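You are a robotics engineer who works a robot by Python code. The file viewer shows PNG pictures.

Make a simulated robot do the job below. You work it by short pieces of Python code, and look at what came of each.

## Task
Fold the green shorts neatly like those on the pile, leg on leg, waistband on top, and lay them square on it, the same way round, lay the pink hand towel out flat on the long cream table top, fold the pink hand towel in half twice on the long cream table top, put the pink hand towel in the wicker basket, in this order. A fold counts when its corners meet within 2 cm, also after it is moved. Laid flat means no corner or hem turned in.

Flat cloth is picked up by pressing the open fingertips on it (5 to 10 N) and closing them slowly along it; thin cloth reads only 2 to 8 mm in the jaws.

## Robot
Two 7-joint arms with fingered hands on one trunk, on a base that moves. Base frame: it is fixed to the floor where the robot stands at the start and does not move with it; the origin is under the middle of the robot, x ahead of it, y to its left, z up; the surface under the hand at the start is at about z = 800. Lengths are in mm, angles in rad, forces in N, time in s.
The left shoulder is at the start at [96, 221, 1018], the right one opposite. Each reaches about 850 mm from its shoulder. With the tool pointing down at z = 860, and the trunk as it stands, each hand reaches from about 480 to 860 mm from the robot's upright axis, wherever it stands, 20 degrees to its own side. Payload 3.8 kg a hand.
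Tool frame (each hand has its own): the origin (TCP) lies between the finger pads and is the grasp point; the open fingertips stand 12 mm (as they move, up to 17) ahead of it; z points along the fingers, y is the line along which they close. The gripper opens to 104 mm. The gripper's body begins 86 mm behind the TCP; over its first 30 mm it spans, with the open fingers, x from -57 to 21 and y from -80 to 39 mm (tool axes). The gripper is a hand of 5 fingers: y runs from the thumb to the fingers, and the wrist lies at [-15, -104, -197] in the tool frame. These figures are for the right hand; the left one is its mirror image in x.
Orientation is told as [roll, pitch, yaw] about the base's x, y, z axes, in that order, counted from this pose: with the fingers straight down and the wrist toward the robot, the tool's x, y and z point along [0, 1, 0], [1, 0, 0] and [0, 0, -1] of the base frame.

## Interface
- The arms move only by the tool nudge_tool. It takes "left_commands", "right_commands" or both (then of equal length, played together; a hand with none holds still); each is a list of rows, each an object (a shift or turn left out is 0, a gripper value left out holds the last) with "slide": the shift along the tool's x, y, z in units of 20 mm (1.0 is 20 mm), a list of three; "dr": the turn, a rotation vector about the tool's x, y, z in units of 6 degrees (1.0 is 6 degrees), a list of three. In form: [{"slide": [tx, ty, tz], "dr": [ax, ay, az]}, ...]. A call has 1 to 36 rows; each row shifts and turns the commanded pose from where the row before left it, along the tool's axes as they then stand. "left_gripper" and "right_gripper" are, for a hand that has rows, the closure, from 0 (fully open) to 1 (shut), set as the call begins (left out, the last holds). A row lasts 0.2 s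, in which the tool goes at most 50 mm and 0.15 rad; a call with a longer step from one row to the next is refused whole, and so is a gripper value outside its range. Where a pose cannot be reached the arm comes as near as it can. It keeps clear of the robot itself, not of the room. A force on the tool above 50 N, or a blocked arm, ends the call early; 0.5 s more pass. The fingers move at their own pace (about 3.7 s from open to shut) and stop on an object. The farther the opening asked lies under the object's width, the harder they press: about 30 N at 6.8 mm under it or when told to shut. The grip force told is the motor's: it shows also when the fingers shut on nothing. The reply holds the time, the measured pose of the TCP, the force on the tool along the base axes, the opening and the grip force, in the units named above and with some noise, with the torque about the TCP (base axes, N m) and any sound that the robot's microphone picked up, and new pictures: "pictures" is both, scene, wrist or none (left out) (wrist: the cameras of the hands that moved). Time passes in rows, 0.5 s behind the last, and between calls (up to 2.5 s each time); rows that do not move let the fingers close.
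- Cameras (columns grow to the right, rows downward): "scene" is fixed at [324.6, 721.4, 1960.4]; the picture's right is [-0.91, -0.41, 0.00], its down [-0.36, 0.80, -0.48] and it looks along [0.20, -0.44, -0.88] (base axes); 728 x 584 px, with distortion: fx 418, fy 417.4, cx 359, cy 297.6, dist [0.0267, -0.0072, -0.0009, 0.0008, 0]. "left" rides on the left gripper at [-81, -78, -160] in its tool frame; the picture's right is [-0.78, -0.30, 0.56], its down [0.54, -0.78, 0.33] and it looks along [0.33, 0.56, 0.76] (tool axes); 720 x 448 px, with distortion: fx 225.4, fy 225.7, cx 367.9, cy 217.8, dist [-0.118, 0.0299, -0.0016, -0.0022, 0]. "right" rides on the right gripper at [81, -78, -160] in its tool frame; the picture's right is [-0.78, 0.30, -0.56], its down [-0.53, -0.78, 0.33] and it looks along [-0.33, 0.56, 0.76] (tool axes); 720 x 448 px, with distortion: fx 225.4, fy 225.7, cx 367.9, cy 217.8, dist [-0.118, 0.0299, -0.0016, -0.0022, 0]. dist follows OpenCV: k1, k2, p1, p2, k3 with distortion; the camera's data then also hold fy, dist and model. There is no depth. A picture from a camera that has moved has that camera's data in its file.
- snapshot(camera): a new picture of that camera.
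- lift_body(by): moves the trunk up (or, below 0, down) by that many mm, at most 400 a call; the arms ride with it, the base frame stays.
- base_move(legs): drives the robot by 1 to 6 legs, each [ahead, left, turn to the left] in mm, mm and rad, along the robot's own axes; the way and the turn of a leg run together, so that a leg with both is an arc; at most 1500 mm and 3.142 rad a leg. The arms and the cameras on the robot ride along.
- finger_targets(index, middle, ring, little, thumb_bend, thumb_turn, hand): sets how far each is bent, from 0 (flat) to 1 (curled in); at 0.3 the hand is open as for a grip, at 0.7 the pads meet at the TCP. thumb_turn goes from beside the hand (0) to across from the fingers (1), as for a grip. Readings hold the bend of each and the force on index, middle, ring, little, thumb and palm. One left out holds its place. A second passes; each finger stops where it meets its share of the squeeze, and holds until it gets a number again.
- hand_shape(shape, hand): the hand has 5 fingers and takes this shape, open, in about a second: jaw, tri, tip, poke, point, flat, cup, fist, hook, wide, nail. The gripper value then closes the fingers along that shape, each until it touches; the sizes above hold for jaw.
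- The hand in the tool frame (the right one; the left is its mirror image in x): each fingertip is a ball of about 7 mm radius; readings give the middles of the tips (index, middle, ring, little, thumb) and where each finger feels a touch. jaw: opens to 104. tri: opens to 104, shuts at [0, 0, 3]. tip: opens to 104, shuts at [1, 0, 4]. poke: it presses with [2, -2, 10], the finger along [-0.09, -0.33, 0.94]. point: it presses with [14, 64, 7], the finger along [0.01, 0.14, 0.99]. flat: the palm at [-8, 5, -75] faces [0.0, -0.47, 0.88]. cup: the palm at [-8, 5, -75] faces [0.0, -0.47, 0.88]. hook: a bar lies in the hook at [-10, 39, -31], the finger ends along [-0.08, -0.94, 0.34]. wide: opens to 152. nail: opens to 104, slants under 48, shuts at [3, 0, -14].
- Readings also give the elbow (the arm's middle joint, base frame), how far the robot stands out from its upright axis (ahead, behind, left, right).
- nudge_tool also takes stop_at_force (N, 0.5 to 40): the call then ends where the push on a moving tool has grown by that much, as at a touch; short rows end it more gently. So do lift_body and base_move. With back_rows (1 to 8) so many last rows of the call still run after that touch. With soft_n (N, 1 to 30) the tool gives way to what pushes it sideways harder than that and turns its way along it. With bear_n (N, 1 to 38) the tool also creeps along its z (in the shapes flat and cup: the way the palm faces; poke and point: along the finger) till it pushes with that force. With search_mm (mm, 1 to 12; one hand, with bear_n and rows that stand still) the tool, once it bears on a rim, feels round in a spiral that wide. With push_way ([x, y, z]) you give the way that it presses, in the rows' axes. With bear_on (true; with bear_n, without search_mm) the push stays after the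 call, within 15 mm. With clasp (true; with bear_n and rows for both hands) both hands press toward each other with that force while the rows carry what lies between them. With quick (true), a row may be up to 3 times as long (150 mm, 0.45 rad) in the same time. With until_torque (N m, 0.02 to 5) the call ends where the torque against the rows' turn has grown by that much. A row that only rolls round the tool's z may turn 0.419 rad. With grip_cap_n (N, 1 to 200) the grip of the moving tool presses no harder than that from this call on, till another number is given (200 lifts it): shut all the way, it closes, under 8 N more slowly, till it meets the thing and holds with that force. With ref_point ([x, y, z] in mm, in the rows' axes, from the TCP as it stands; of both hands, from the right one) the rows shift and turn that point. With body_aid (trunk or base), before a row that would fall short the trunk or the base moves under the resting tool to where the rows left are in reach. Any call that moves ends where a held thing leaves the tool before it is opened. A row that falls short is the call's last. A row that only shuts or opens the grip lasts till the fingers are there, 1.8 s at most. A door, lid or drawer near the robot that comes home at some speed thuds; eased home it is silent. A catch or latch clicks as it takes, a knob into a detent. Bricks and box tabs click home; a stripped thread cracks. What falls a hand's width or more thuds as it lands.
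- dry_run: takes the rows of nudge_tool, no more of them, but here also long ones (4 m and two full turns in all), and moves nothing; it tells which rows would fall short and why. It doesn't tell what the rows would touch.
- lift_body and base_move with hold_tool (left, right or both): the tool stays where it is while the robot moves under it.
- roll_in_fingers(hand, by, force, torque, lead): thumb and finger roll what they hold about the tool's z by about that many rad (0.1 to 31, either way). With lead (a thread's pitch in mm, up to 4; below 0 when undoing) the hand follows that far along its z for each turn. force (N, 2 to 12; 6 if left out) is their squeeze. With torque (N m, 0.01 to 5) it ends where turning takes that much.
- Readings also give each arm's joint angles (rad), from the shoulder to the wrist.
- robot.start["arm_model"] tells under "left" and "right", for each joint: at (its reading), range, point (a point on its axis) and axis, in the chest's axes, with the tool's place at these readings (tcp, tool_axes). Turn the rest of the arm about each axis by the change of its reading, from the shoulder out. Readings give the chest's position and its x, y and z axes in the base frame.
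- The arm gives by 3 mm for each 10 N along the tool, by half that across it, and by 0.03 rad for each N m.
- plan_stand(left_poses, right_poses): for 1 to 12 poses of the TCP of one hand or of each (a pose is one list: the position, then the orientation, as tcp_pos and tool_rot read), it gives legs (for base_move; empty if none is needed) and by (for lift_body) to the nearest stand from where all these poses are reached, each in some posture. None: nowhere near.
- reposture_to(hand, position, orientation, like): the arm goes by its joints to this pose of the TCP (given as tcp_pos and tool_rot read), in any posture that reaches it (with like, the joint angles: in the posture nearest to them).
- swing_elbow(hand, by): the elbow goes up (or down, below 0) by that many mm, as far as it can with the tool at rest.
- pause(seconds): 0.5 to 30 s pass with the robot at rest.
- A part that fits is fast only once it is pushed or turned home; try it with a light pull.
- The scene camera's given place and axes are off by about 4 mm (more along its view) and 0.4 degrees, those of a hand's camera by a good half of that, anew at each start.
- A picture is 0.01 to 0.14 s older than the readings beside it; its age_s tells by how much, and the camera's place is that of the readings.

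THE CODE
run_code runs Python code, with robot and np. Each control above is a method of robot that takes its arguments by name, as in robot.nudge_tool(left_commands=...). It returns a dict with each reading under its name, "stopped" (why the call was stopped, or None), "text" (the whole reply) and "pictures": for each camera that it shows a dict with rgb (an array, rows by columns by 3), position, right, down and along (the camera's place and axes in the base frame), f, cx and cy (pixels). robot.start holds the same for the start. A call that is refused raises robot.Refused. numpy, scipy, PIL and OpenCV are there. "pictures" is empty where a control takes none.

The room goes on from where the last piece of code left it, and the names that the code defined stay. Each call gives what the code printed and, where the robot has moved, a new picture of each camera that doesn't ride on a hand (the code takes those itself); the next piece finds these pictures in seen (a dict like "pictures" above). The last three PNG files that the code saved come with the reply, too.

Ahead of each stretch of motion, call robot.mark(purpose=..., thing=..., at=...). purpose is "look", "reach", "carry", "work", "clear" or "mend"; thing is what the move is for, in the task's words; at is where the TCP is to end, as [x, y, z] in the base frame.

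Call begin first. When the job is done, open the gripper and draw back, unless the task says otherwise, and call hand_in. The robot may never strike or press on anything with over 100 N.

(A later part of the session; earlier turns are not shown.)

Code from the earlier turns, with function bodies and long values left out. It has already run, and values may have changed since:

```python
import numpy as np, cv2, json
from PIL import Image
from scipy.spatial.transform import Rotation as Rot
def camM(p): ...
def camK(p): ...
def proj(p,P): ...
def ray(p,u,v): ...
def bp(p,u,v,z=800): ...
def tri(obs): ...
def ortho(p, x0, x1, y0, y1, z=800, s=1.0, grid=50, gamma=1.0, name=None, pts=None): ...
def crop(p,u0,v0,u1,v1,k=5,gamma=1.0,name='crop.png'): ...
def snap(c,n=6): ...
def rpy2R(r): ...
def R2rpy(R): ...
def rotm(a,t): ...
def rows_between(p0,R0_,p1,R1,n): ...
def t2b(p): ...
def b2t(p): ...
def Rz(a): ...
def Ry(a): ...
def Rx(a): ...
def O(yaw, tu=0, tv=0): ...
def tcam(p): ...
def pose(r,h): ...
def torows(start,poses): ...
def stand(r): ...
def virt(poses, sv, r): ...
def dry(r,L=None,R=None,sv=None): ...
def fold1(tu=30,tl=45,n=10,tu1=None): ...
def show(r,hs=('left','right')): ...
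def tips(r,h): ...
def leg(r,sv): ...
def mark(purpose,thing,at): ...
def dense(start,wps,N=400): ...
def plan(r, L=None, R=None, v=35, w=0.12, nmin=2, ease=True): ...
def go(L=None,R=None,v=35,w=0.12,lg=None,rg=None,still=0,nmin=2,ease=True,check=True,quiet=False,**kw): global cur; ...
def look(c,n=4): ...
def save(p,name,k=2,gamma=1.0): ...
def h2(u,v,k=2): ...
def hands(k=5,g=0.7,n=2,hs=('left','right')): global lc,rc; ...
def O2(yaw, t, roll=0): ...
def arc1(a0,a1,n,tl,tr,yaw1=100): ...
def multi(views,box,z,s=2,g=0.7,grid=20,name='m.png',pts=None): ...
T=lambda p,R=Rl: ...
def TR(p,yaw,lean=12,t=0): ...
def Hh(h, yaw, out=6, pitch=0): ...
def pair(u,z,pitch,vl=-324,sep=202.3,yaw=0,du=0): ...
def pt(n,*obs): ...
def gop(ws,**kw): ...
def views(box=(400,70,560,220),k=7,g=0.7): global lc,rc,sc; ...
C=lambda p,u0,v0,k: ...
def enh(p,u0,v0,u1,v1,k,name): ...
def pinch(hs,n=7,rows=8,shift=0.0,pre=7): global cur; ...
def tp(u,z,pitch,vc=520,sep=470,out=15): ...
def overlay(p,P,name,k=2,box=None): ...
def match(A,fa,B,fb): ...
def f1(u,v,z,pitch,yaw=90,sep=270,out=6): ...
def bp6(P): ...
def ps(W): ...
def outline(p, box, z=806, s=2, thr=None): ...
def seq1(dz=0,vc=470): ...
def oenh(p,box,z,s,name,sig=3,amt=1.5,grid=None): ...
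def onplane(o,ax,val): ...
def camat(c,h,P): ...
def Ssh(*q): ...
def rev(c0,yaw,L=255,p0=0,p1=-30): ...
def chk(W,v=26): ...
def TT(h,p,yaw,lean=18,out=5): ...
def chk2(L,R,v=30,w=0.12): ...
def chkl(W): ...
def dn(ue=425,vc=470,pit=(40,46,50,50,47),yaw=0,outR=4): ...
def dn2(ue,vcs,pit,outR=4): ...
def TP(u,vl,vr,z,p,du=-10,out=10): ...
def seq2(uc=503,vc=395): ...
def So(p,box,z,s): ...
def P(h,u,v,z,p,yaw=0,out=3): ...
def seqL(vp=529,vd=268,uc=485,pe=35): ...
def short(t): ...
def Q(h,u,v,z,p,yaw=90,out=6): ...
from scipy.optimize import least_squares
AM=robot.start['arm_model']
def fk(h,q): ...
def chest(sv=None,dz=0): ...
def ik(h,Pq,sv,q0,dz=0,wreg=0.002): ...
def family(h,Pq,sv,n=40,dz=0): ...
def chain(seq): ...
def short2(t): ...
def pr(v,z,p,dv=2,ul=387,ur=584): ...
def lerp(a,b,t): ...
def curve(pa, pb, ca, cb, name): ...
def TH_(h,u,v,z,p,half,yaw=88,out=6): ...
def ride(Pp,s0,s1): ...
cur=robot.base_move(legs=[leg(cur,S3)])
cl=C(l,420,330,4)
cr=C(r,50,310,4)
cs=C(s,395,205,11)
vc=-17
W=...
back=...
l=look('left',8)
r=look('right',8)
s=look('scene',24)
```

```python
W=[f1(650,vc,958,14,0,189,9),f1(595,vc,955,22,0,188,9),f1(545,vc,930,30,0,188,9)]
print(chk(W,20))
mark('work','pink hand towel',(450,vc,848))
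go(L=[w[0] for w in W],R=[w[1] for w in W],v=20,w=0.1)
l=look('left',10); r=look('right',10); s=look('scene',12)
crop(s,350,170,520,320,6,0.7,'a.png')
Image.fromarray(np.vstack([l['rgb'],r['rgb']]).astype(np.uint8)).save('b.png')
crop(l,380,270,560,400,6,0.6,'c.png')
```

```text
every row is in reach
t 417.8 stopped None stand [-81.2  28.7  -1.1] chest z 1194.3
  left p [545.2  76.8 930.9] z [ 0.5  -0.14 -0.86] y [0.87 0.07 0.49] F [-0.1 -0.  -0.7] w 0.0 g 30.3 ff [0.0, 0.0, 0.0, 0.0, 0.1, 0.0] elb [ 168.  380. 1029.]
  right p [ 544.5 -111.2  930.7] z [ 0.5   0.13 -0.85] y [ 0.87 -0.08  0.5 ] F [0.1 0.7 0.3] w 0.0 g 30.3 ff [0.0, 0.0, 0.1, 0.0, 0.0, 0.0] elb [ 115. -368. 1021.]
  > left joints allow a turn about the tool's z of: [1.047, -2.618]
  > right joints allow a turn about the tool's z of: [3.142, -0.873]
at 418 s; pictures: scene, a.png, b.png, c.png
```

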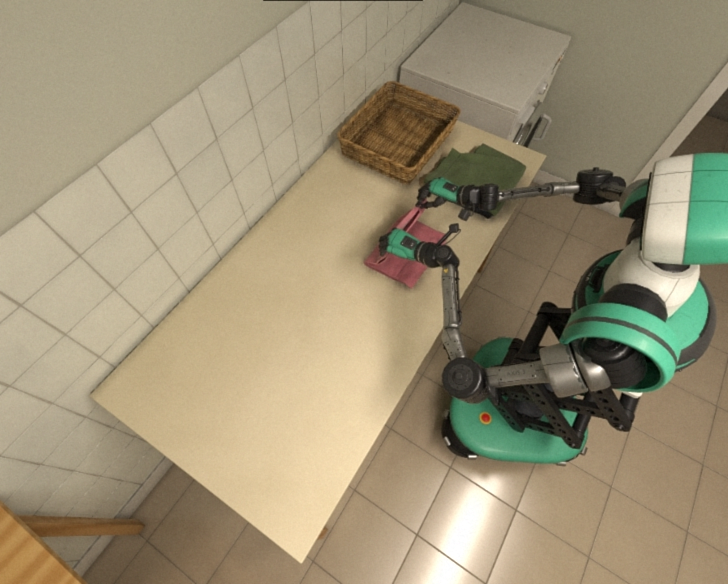

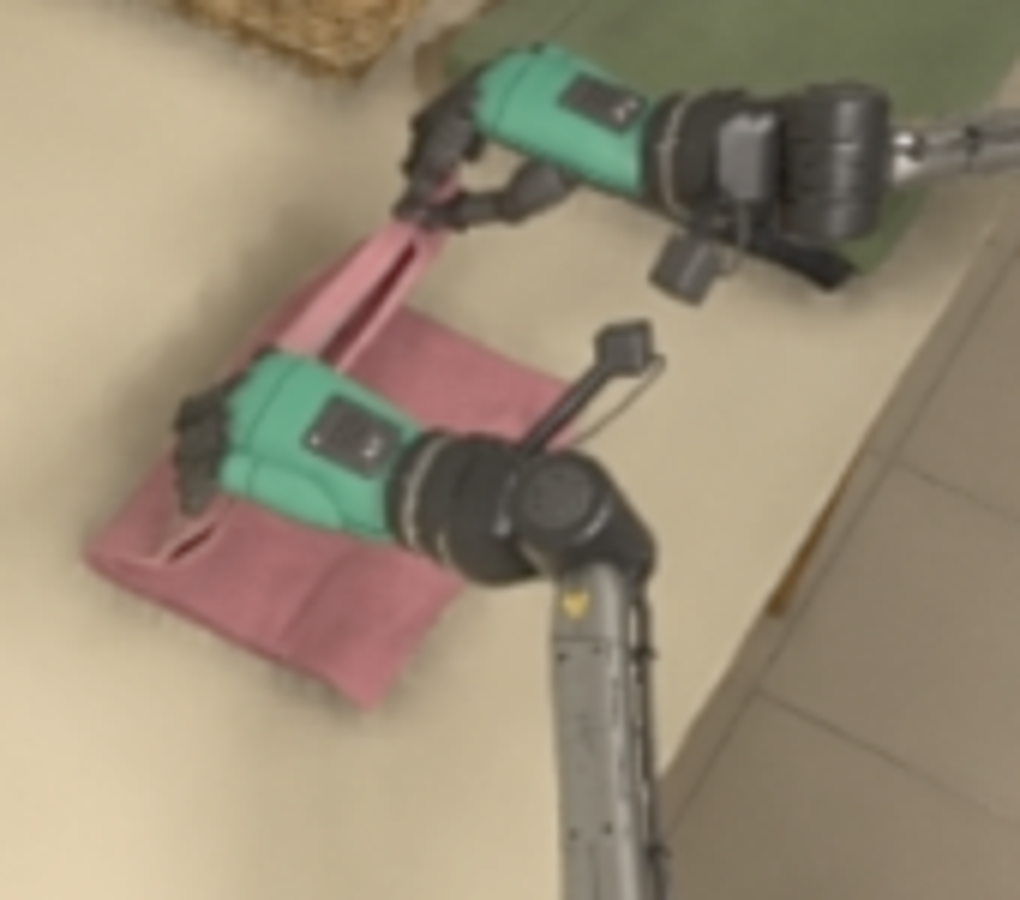

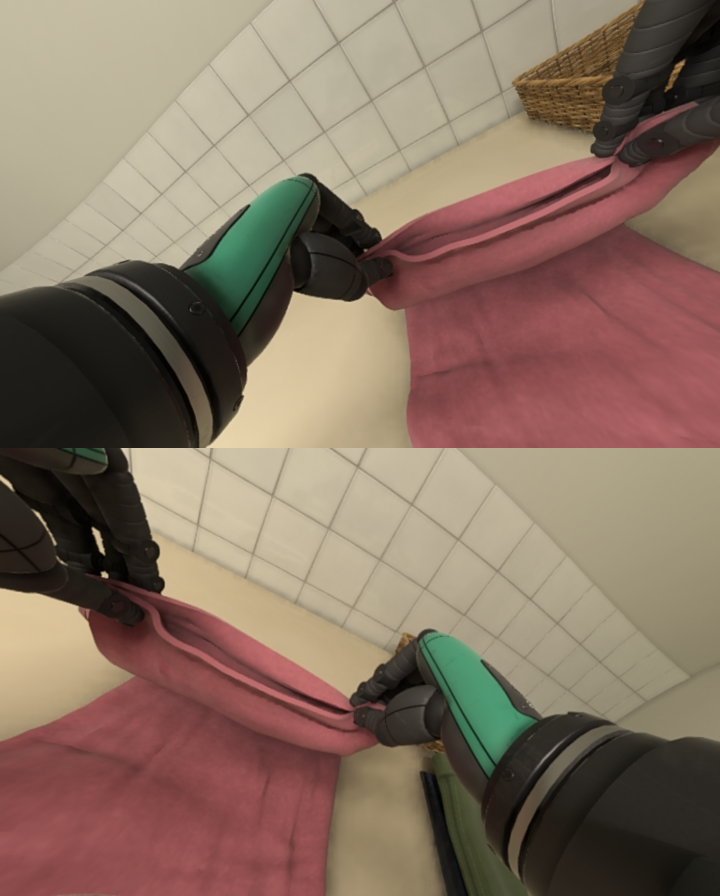

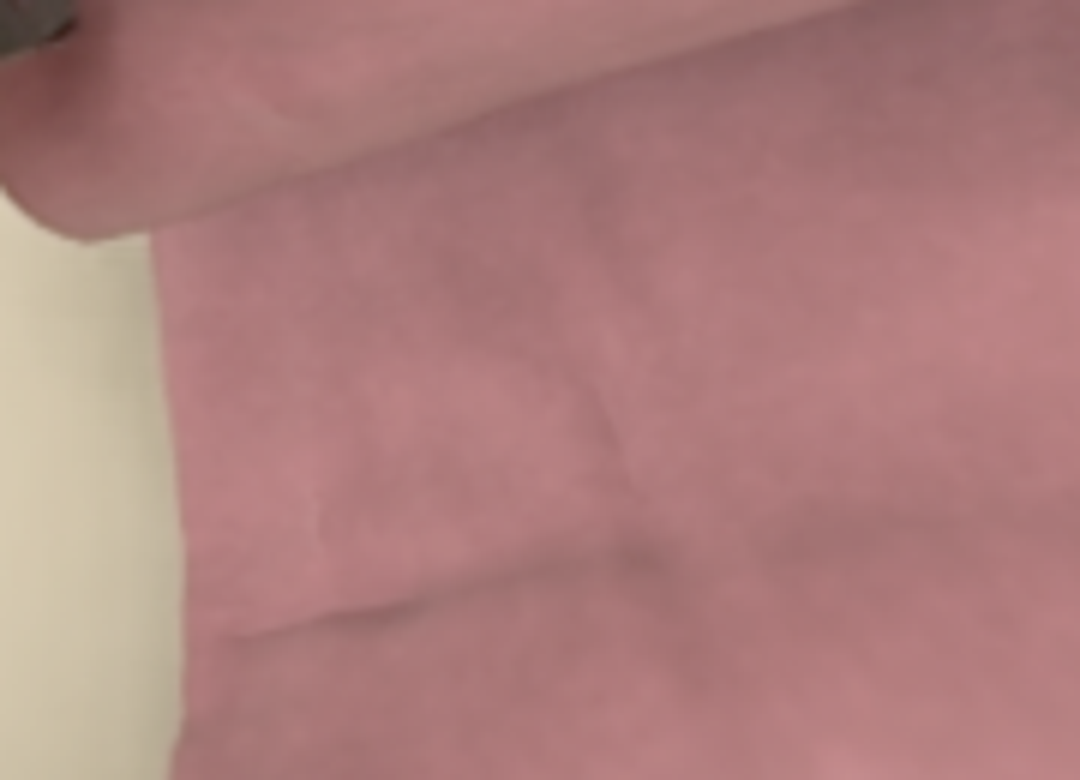

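```python
W=[f1(510,vc,900,38,0,188,9),f1(482,vc,872,45,0,188,9)]
print(chk(W,16))
go(L=[w[0] for w in W],R=[w[1] for w in W],v=16,w=0.1)
l=look('left',10); r=look('right',10); s=look('scene',12)
crop(s,350,170,520,320,6,0.7,'a.png')
Image.fromarray(np.vstack([l['rgb'],r['rgb']]).astype(np.uint8)).save('b.png')
crop(l,340,230,560,400,5,0.6,'c.png')
```

```text
every row is in reach
t 420.0 stopped None stand [-81.2  28.7  -1.1] chest z 1193.6
  left p [481.1  76.8 872.2] z [ 0.71 -0.11 -0.7 ] y [0.71 0.12 0.7 ] F [ 0.3  0.7 -0.4] w 0.0 g 29.9 ff [0.0, 0.1, 0.0, 0.0, 0.1, 0.0] elb [116. 390. 984.]
  right p [ 481.9 -110.7  871.6] z [ 0.71  0.11 -0.7 ] y [ 0.71 -0.11  0.7 ] F [0.1 0.1 0.1] w 0.0 g 29.9 ff [0.1, 0.1, 0.0, 0.0, 0.1, 0.0] elb [  41. -370.  975.]
  > left joints allow a turn about the tool's z of: [5.934, -2.443]
  > right joints allow a turn about the tool's z of: [2.269, -5.585]
at 420 s; pictures: scene, a.png, b.png, c.png
```

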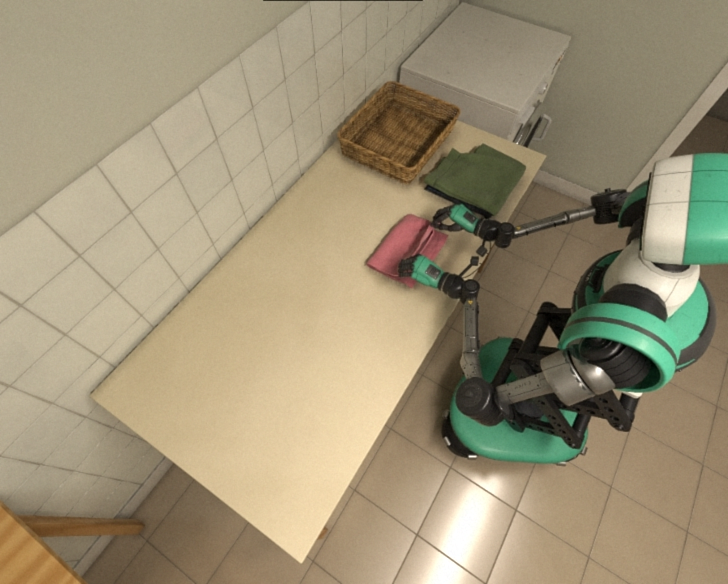

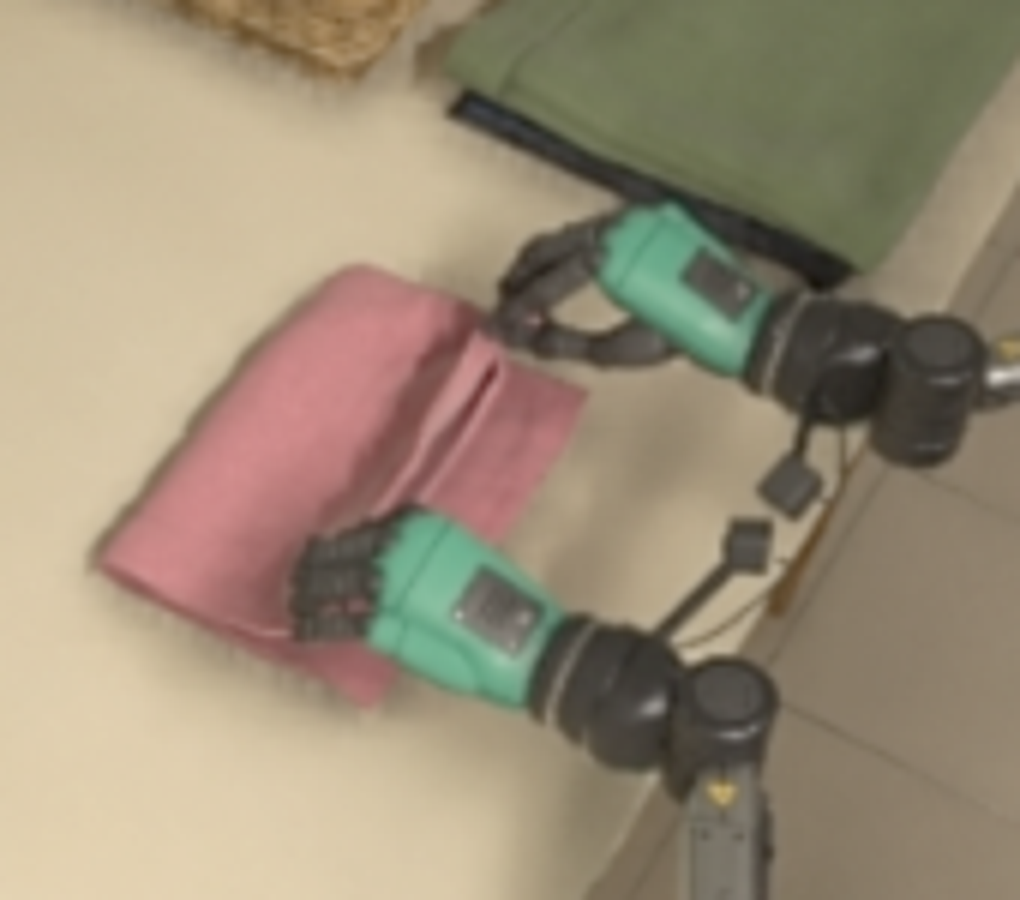

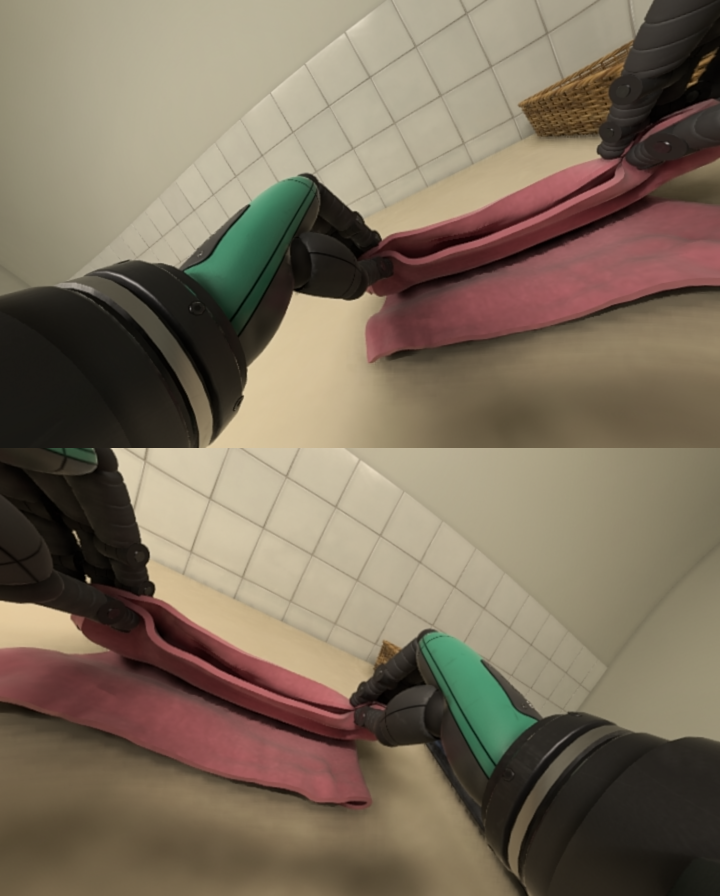

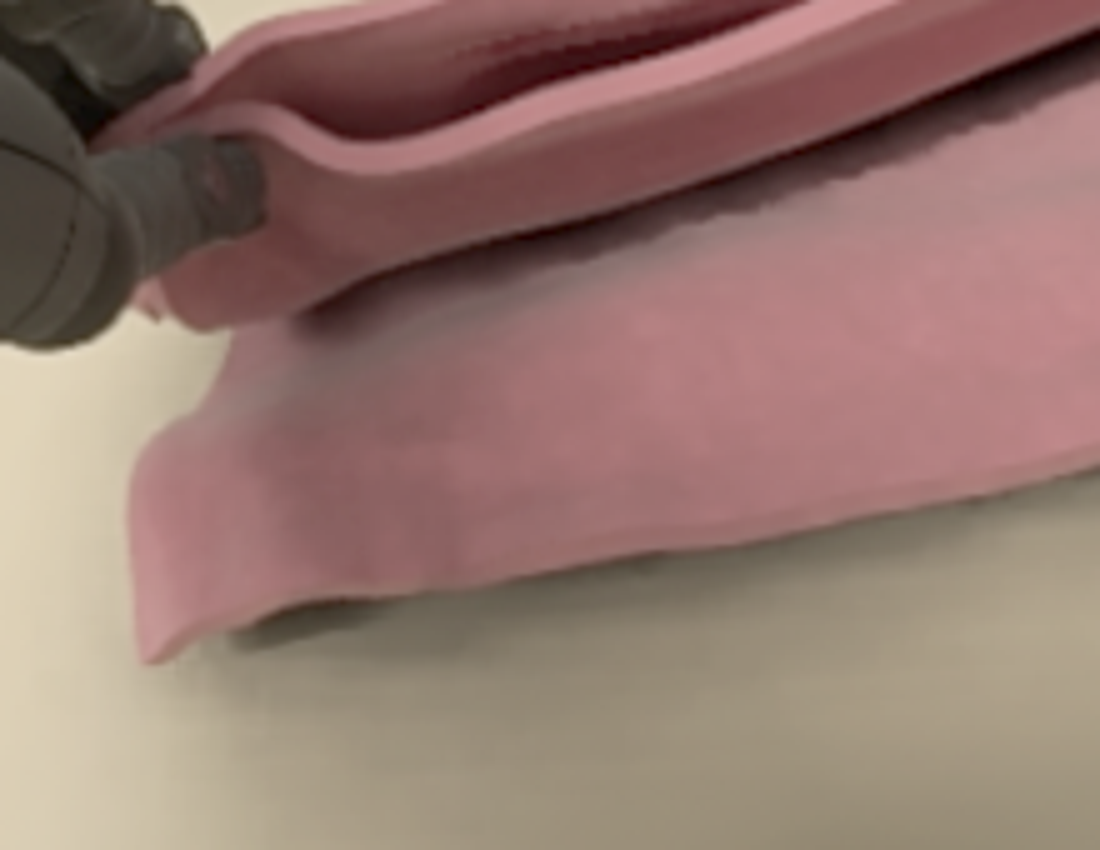

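```python
l=look('left',20); r=look('right',20); s=look('scene',20)
crop(l,355,290,555,380,6,0.4,'a.png'); crop(r,0,180,200,330,6,0.4,'b.png'); crop(s,360,250,430,300,14,0.6,'c.png')
cl=C(l,340,230,5)
print('B corner',[onplane(cl(150,663),2,z) for z in (803,808,813)])
print('hump',[onplane(cl(140,455),1,v) for v in (100,105,110)], [onplane(cl(235,345),1,v) for v in (100,105,110)])
```

```text
B corner [array([439.5, 108.8, 803. ]), array([434.9, 105.1, 808. ]), array([430.3, 101.4, 813. ])]
hump [array([457.5, 100. , 829.8]), array([465.3, 105. , 823.8]), array([473.2, 110. , 817.9])] [array([512.8, 100. , 808.2]), array([523.7, 105. , 801.1]), array([534.5, 110. , 793.9])]
at 420 s; pictures: a.png, b.png, c.png
```

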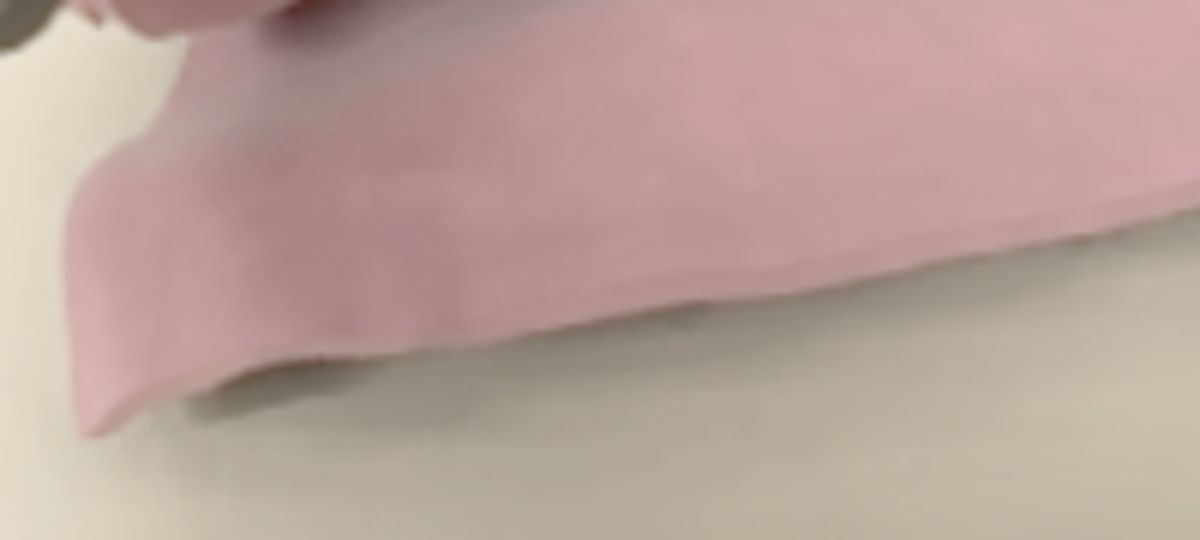

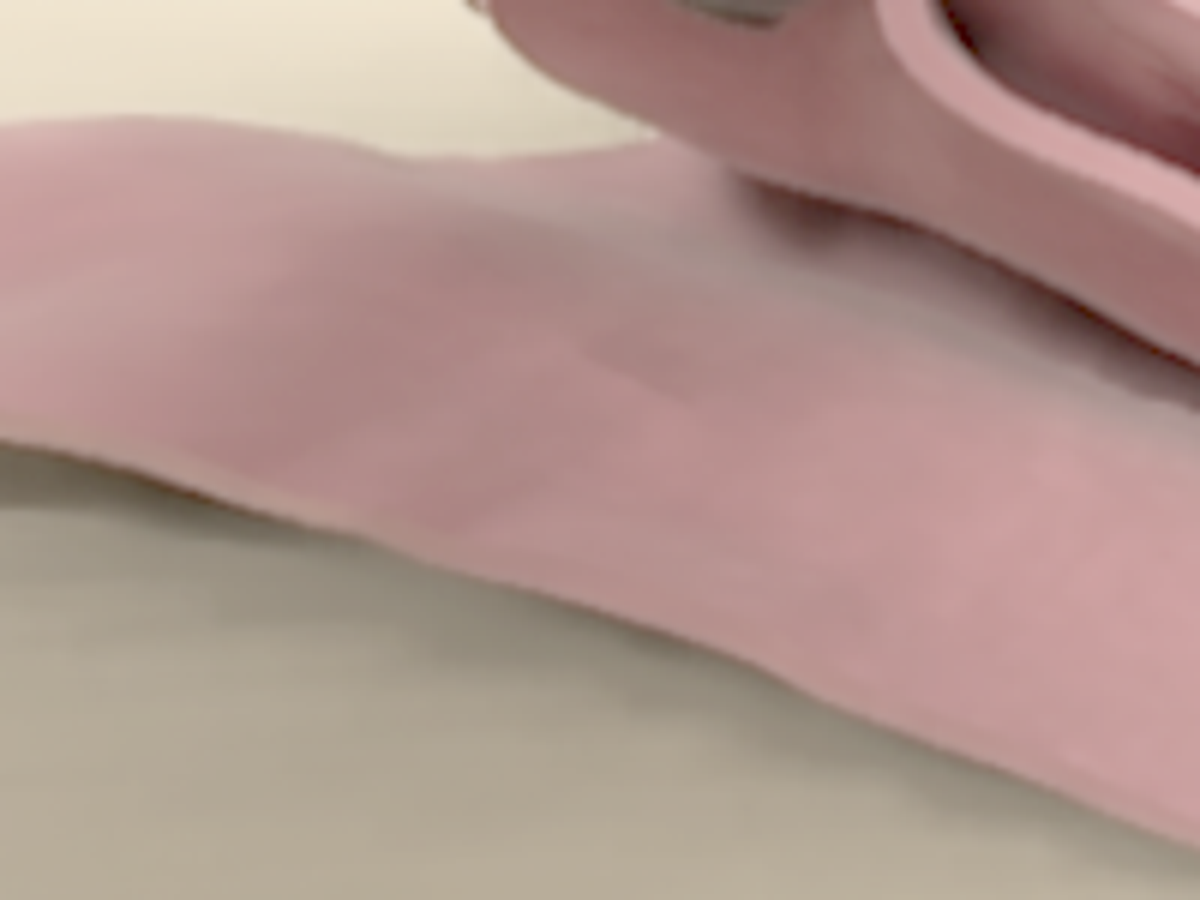

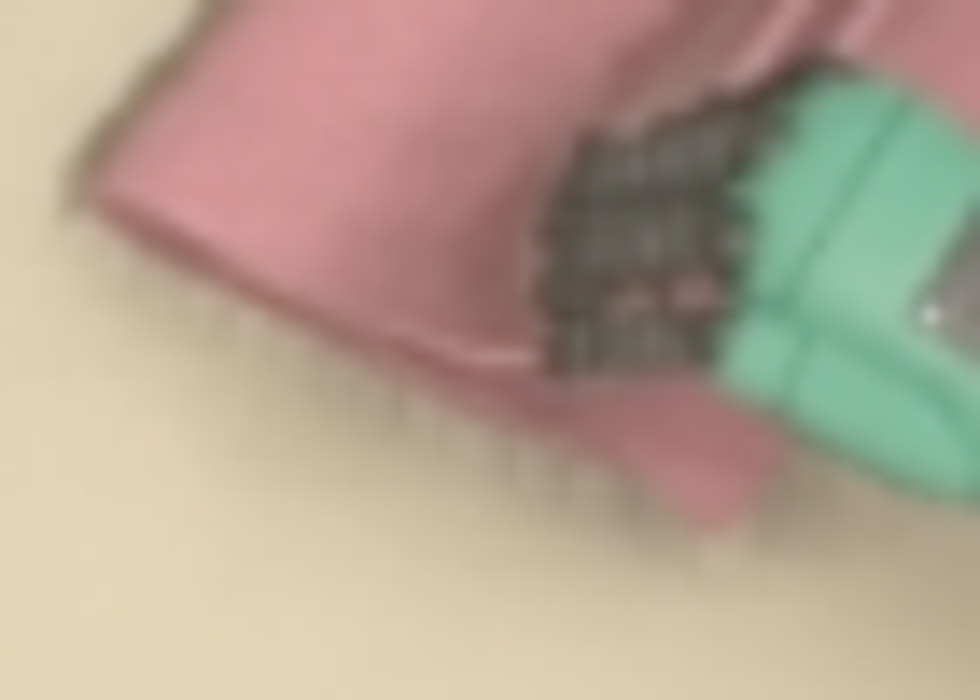

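```python
W=[f1(530,vc,915,33,0,188,9),f1(600,vc,955,22,0,189,9),f1(685,vc,945,12,0,190,9)]
print(chk(W,26))
mark('mend','pink hand towel',(775,vc,945))
go(L=[w[0] for w in W],R=[w[1] for w in W],v=24,w=0.1,quiet=True)
sc=stand(cur)
cur=robot.base_move(legs=[leg(cur,(sc[0]+92,sc[1],sc[2]))])
show(cur)
s=look('scene',20)
crop(s,330,150,500,300,6,0.7,'a.png')
_=oenh(s,(460,780,-200,160),808,3,'c.png',sig=5,amt=1.2,grid=20)
```

```text
every row is in reach
t 425.5 stopped None stand [11.8 30.9 -0.6] chest z 1194.2
  left p [779.5  79.1 943.3] z [ 0.21 -0.15 -0.97] y [0.98 0.03 0.2 ] F [ 0.3 -1.3 -0.5] w 0.0 g 29.9 ff [0.1, 0.0, 0.1, 0.1, 0.0, 0.0] elb [ 335.  255. 1112.]
  right p [ 779.2 -111.6  943.5] z [ 0.21  0.16 -0.97] y [ 0.98 -0.04  0.2 ] F [0.2 1.1 0.4] w 0.0 g 30.1 ff [0.1, 0.1, 0.1, 0.0, 0.0, 0.1] elb [ 320. -249. 1101.]
at 425 s; pictures: scene, a.png, c.png
```

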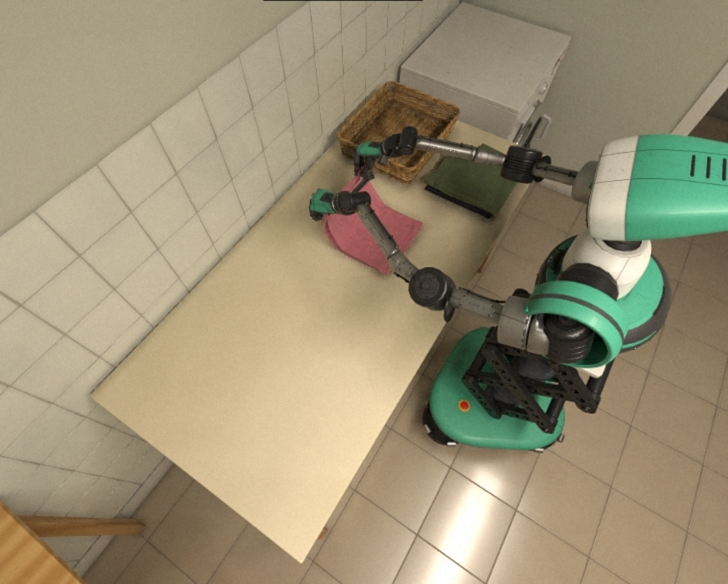

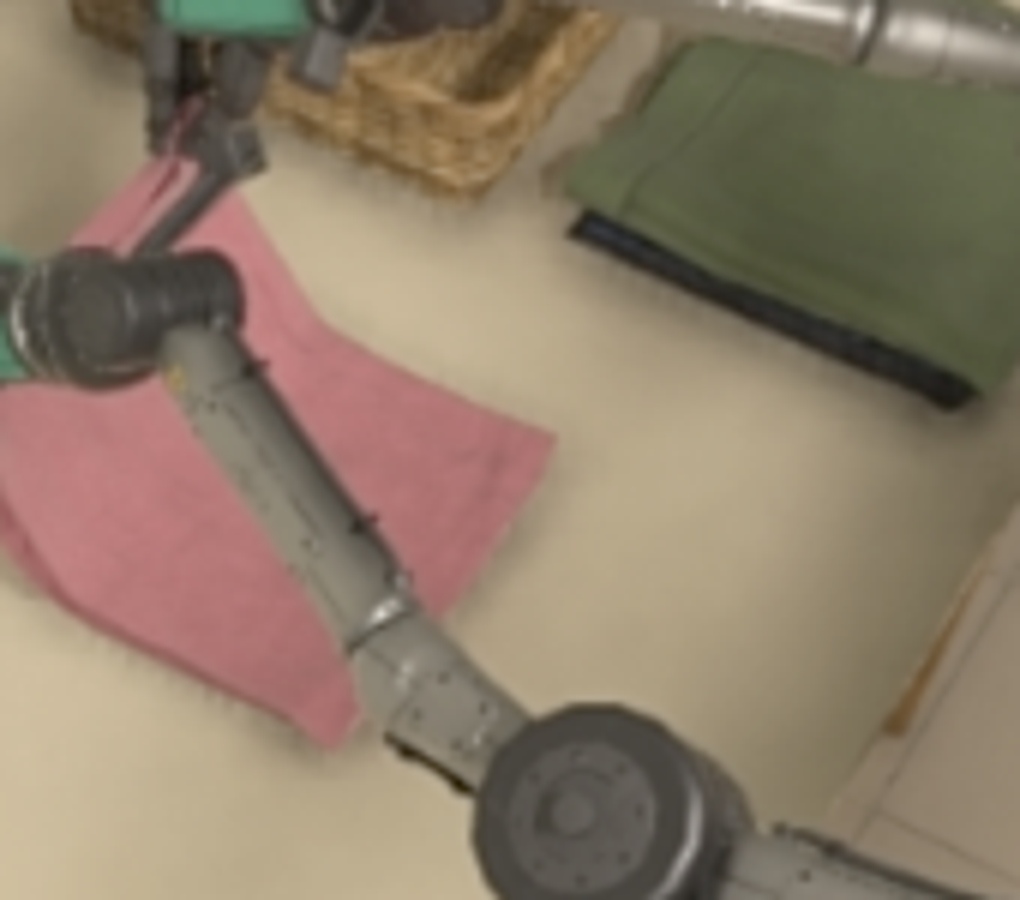

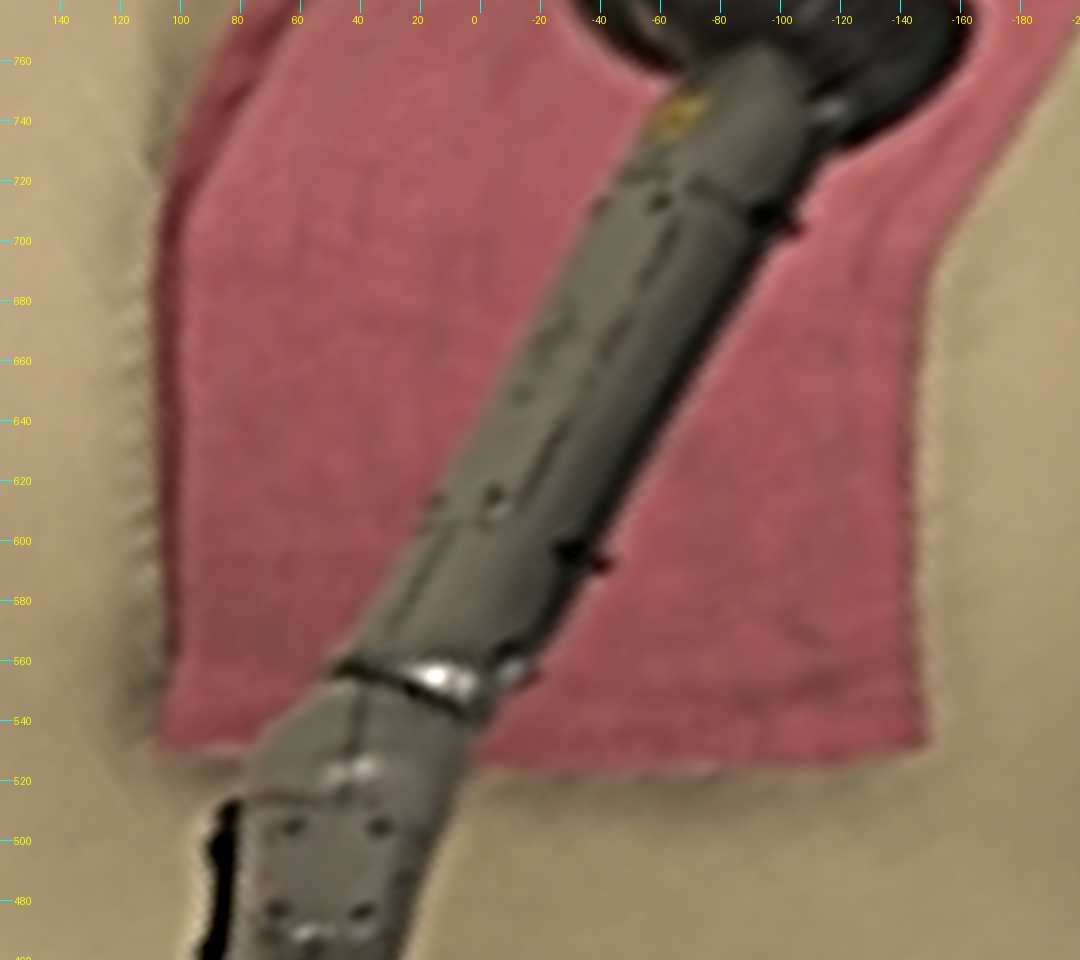

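```python
s=look('scene',30)
crop(s,335,232,405,287,14,0.8,'a.png')
_=oenh(s,(496,716,20,150),808,5,'c.png',sig=4,amt=1.0,grid=20)
```

```text
at 425 s; pictures: a.png, c.png
```

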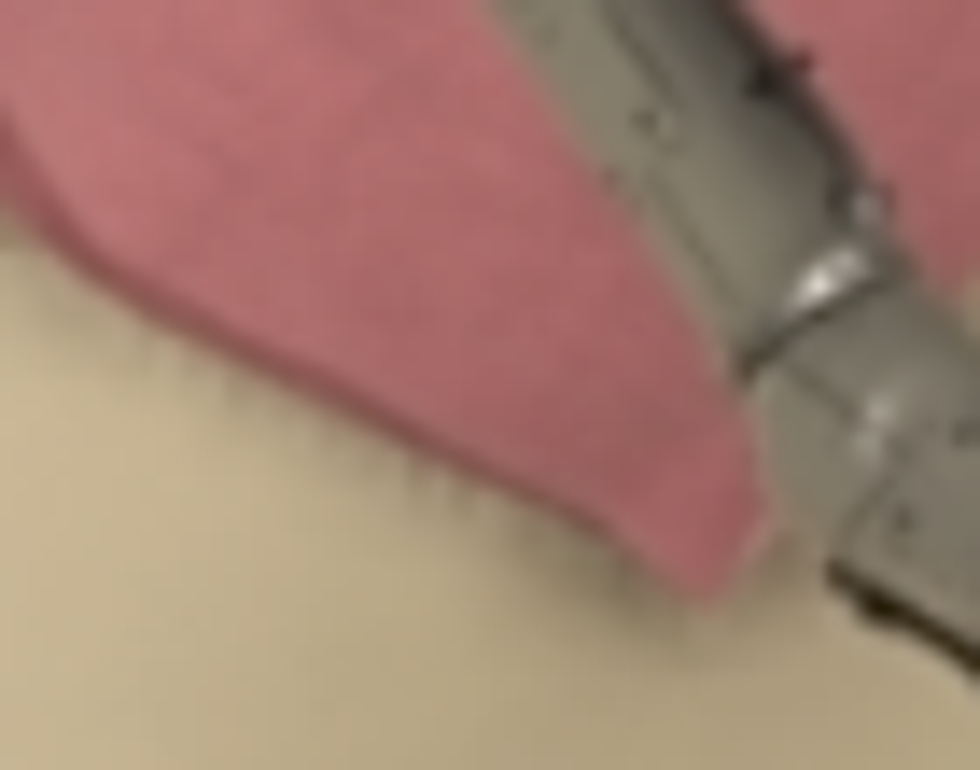

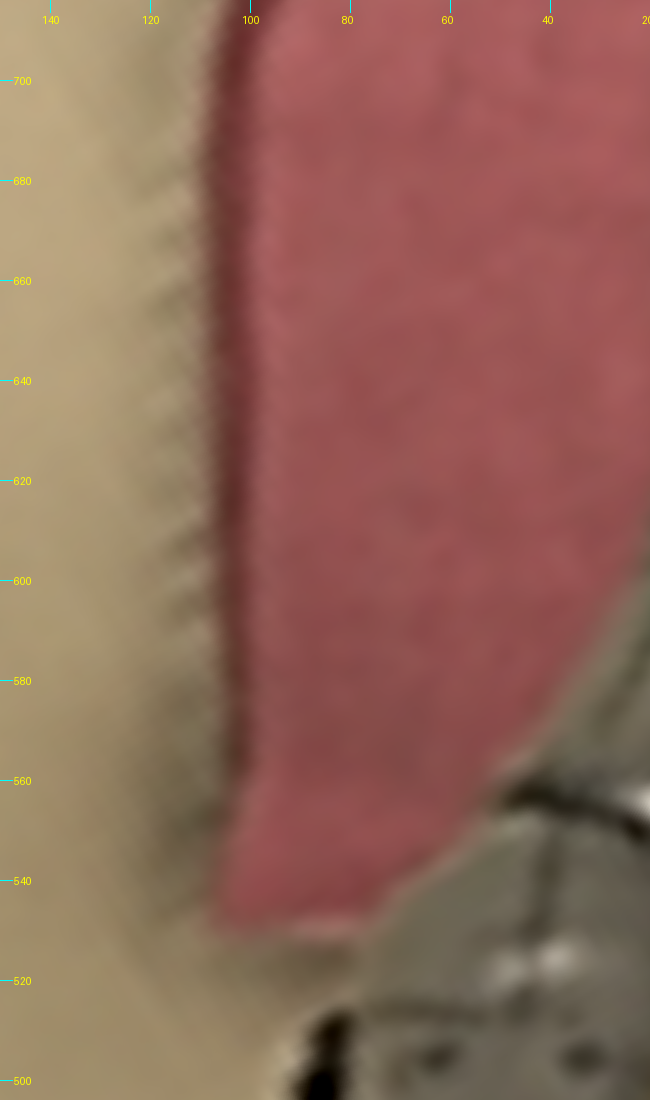

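```python
crop(r,130,280,390,380,5,0.45,'a.png'); crop(l,480,260,720,360,5,0.45,'b.png')
a=ortho(r,400,520,-170,130,z=805,s=4,grid=20,gamma=0.5); b=ortho(l,400,520,-170,130,z=805,s=4,grid=20,gamma=0.5)
Image.fromarray(np.vstack([a,b])).save('c.png')
```

```text
at 425 s; pictures: a.png, b.png, c.png
```

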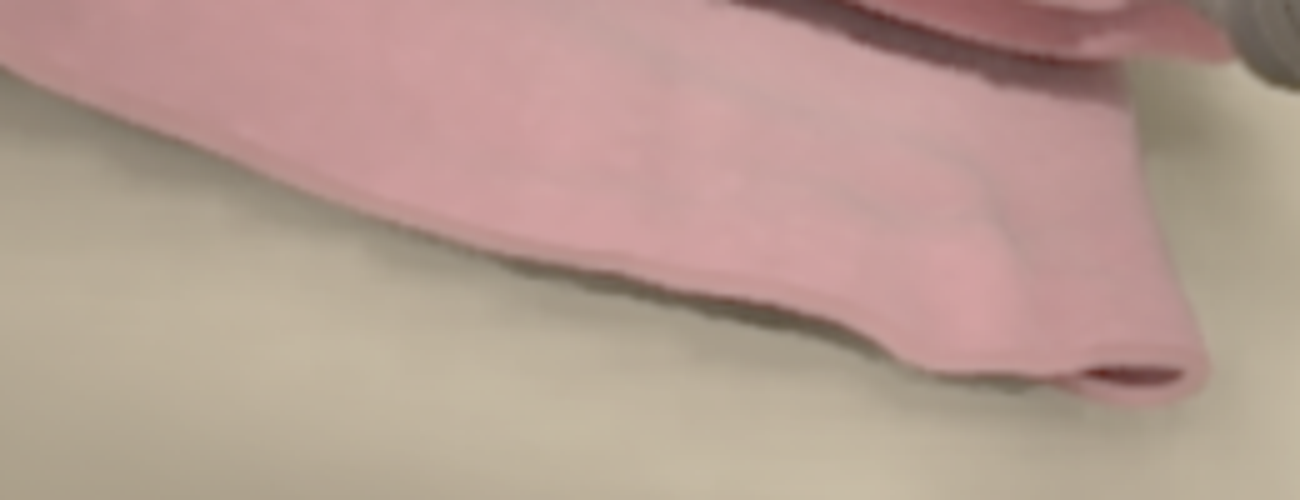

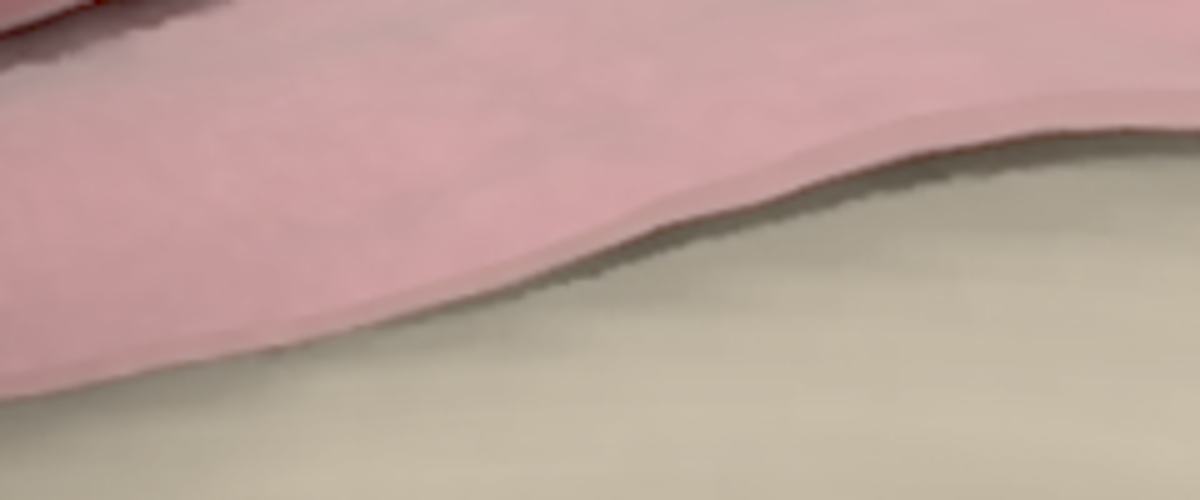

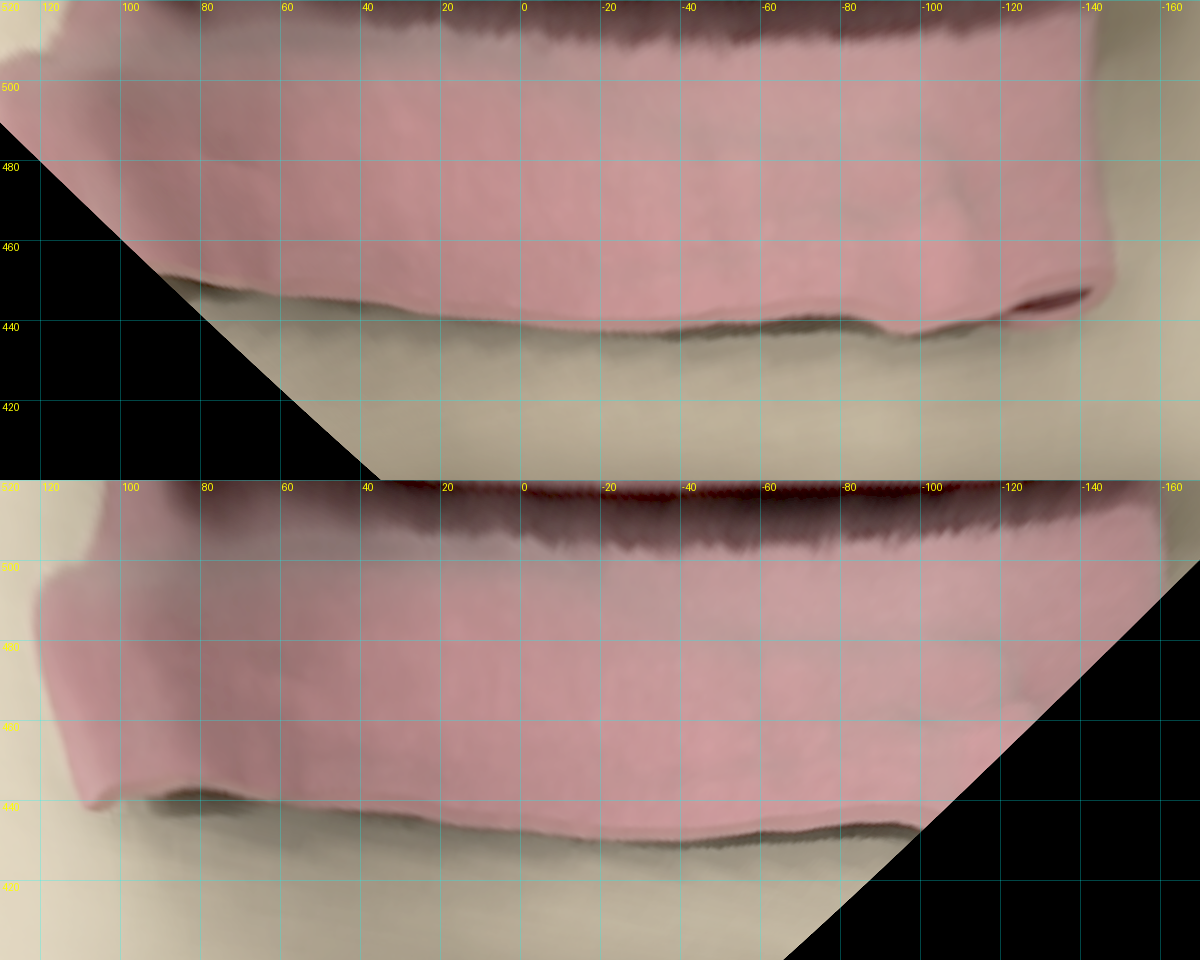

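```python
print(cur['stands out'],cur['trunk travel left (down, up)'],robot.start['stands out'],robot.start['chest position'],robot.start['chest axes'])
vc=-16
print(chk([f1(805,vc,900,9,0,190,9),f1(828,vc,840,5,0,190,9)],16))
r_=ps([f1(850,vc,840,5,0,190,9),f1(560,vc,848,45,0,190,9)]); print(r_['text'])
r_=ps([f1(828,vc,840,5,0,190,9),f1(560,vc,848,45,0,190,9)]); print(r_['text'])
```

```text
[810.0, 380.0, 330.0, 360.0] [-266.0, 190.0] [550.0, 320.0, 580.0, 480.0] [57.7, 0.2, 1029.9] [[0.9534, 0.0, -0.3016], [0.0, 1.0, -0.0001], [0.3016, 0.0, 0.9534]]
left hand would fall short: row 3, 4, 5, 6, 7, 8, 9, 10 (row 3: the arm is stretched; short by 3.0 mm and 0.0 rad; the last pose is in reach with the ; right hand would fall short: row 4, 5, 6, 7, 8, 9, 10 (row 4: the arm is stretched; short by 7.0 mm and 0.0 rad; the last pose is in reach with the tr
legs: [[150.0, 150.0, 0.0], [0.0, 0.0, -0.262]]
by: -100.0
legs: [[150.0, 150.0, 0.0], [0.0, 0.0, -0.262]]
by: -100.0
at 425 s; pictures: scene
```

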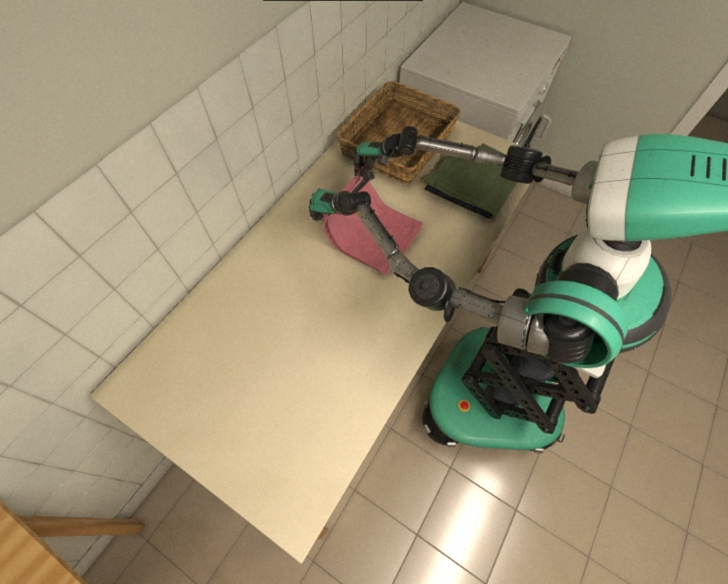

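```python
def chest2(sv,x,z,pitch):
    M=Rz(sv[2]); return M@np.array([x,0,0])+[sv[0],sv[1],z], M@Ry(pitch)
def ik2(h,Pq,ch,q0,wreg=0.002):
    c,A=ch; pt_=A.T@(Pq[0]-c); Rt=A.T@Pq[1]; rg=np.array(AM[h]['range'])
    def res(q):
        p,Rm,_=fk(h,q); return np.r_[(p-pt_)/200,Rot.from_matrix(Rt.T@Rm).as_rotvec(),wreg*(q-q0)]
    o=least_squares(res,np.clip(q0,rg[:,0]+1e-3,rg[:,1]-1e-3),bounds=(rg[:,0],rg[:,1]))
    pts=fk(h,o.x)[2]
    return o.x,np.linalg.norm(o.fun[:6]),A@pts[3]+c
print(Ry(17.5).round(2))
for u0 in (12,42):
  ch=chest2((u0,31,-0.6),57.7,1030,17.55)
  for u,p in [(815,5),(828,5),(840,10),(857,5),(857,10),(870,10)]:
    Pp=f1(u,vc,840,p,0,190,9)
    print(u0,u,p,[ (round(ik2(h,Pp[i],ch,np.array(cur[h+'_joint angles']))[1],3),ik2(h,Pp[i],ch,np.array(cur[h+'_joint angles']))[0][3].round(2)) for i,h in enumerate(('left','right'))])
```

```text
[[ 0.95  0.    0.3 ]
 [ 0.    1.    0.  ]
 [-0.3   0.    0.95]]
12 815 5 [(np.float64(0.0), np.float64(0.76)), (np.float64(0.0), np.float64(0.85))]
12 828 5 [(np.float64(0.0), np.float64(0.59)), (np.float64(0.0), np.float64(0.7))]
12 840 10 [(np.float64(0.0), np.float64(0.64)), (np.float64(0.0), np.float64(0.75))]
12 857 5 [(np.float64(0.059), np.float64(0.19)), (np.float64(0.033), np.float64(0.19))]
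12 857 10 [(np.float64(0.003), np.float64(0.19)), (np.float64(0.0), np.float64(0.49))]
12 870 10 [(np.float64(0.052), np.float64(0.19)), (np.float64(0.023), np.float64(0.19))]
42 815 5 [(np.float64(0.0), np.float64(1.03)), (np.float64(0.0), np.float64(1.1))]
42 828 5 [(np.float64(0.0), np.float64(0.93)), (np.float64(0.0), np.float64(1.0))]
42 840 10 [(np.float64(0.0), np.float64(0.96)), (np.float64(0.0), np.float64(1.03))]
42 857 5 [(np.float64(0.0), np.float64(0.61)), (np.float64(0.0), np.float64(0.71))]
42 857 10 [(np.float64(0.0), np.float64(0.8)), (np.float64(0.0), np.float64(0.88))]
42 870 10 [(np.float64(0.0), np.float64(0.64)), (np.float64(0.0), np.float64(0.75))]
at 425 s; pictures: none, as the robot has not moved
```

```python
mark('mend','pink hand towel',(845,vc,840))
cur=robot.lift_body(by=-164,hold_tool='both')
show(cur)
W=[f1(812,vc,895,10,0,190,9),f1(845,vc,840,8,0,190,9)]
t=chk(W,14); print(t)
if 'short' not in t:
    go(L=[w[0] for w in W],R=[w[1] for w in W],v=14,w=0.1)
s=look('scene',24)
crop(s,300,150,470,300,6,0.7,'a.png')
_=oenh(s,(490,870,-200,160),808,3,'c.png',sig=5,amt=1.2,grid=20)
```

```text
t 428.6 stopped None stand [11.7 30.9 -0.6] chest z 1016.6
  left p [778.1  79.  945.6] z [ 0.21 -0.15 -0.97] y [0.98 0.03 0.21] F [ 0.  -0.8 -0.6] w 0.0 g 29.8 ff [0.0, 0.0, 0.0, 0.0, 0.0, 0.0] elb [402. 304. 972.]
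  right p [ 777.8 -111.5  946.2] z [ 0.21  0.15 -0.97] y [ 0.98 -0.03  0.21] F [-0.3  1.3  0.2] w 0.0 g 30.3 ff [0.1, 0.0, 0.1, 0.1, 0.0, 0.0] elb [ 380. -297.  961.]
every row is in reach
t 431.4 stopped None stand [11.8 30.9 -0.6] chest z 1016.6
  left p [845.3  78.9 839.1] z [ 0.14 -0.16 -0.98] y [0.99 0.03 0.14] F [ 0.  -0.2 -0.3] w 0.0 g 29.9 ff [0.0, 0.0, 0.0, 0.1, 0.0, 0.0] elb [406. 234. 974.]
  right p [ 845.  -111.   837.8] z [ 0.14  0.16 -0.98] y [ 0.99 -0.03  0.14] F [-0.2  0.8  0.3] w 0.0 g 30.1 ff [0.0, 0.0, 0.1, 0.0, 0.0, 0.0] elb [ 397. -229.  960.]
  > left joints allow a turn about the tool's z of: [0.349, -0.349]
  > right joints allow a turn about the tool's z of: [0.524, -0.349]
at 431 s; pictures: scene, a.png, c.png
```

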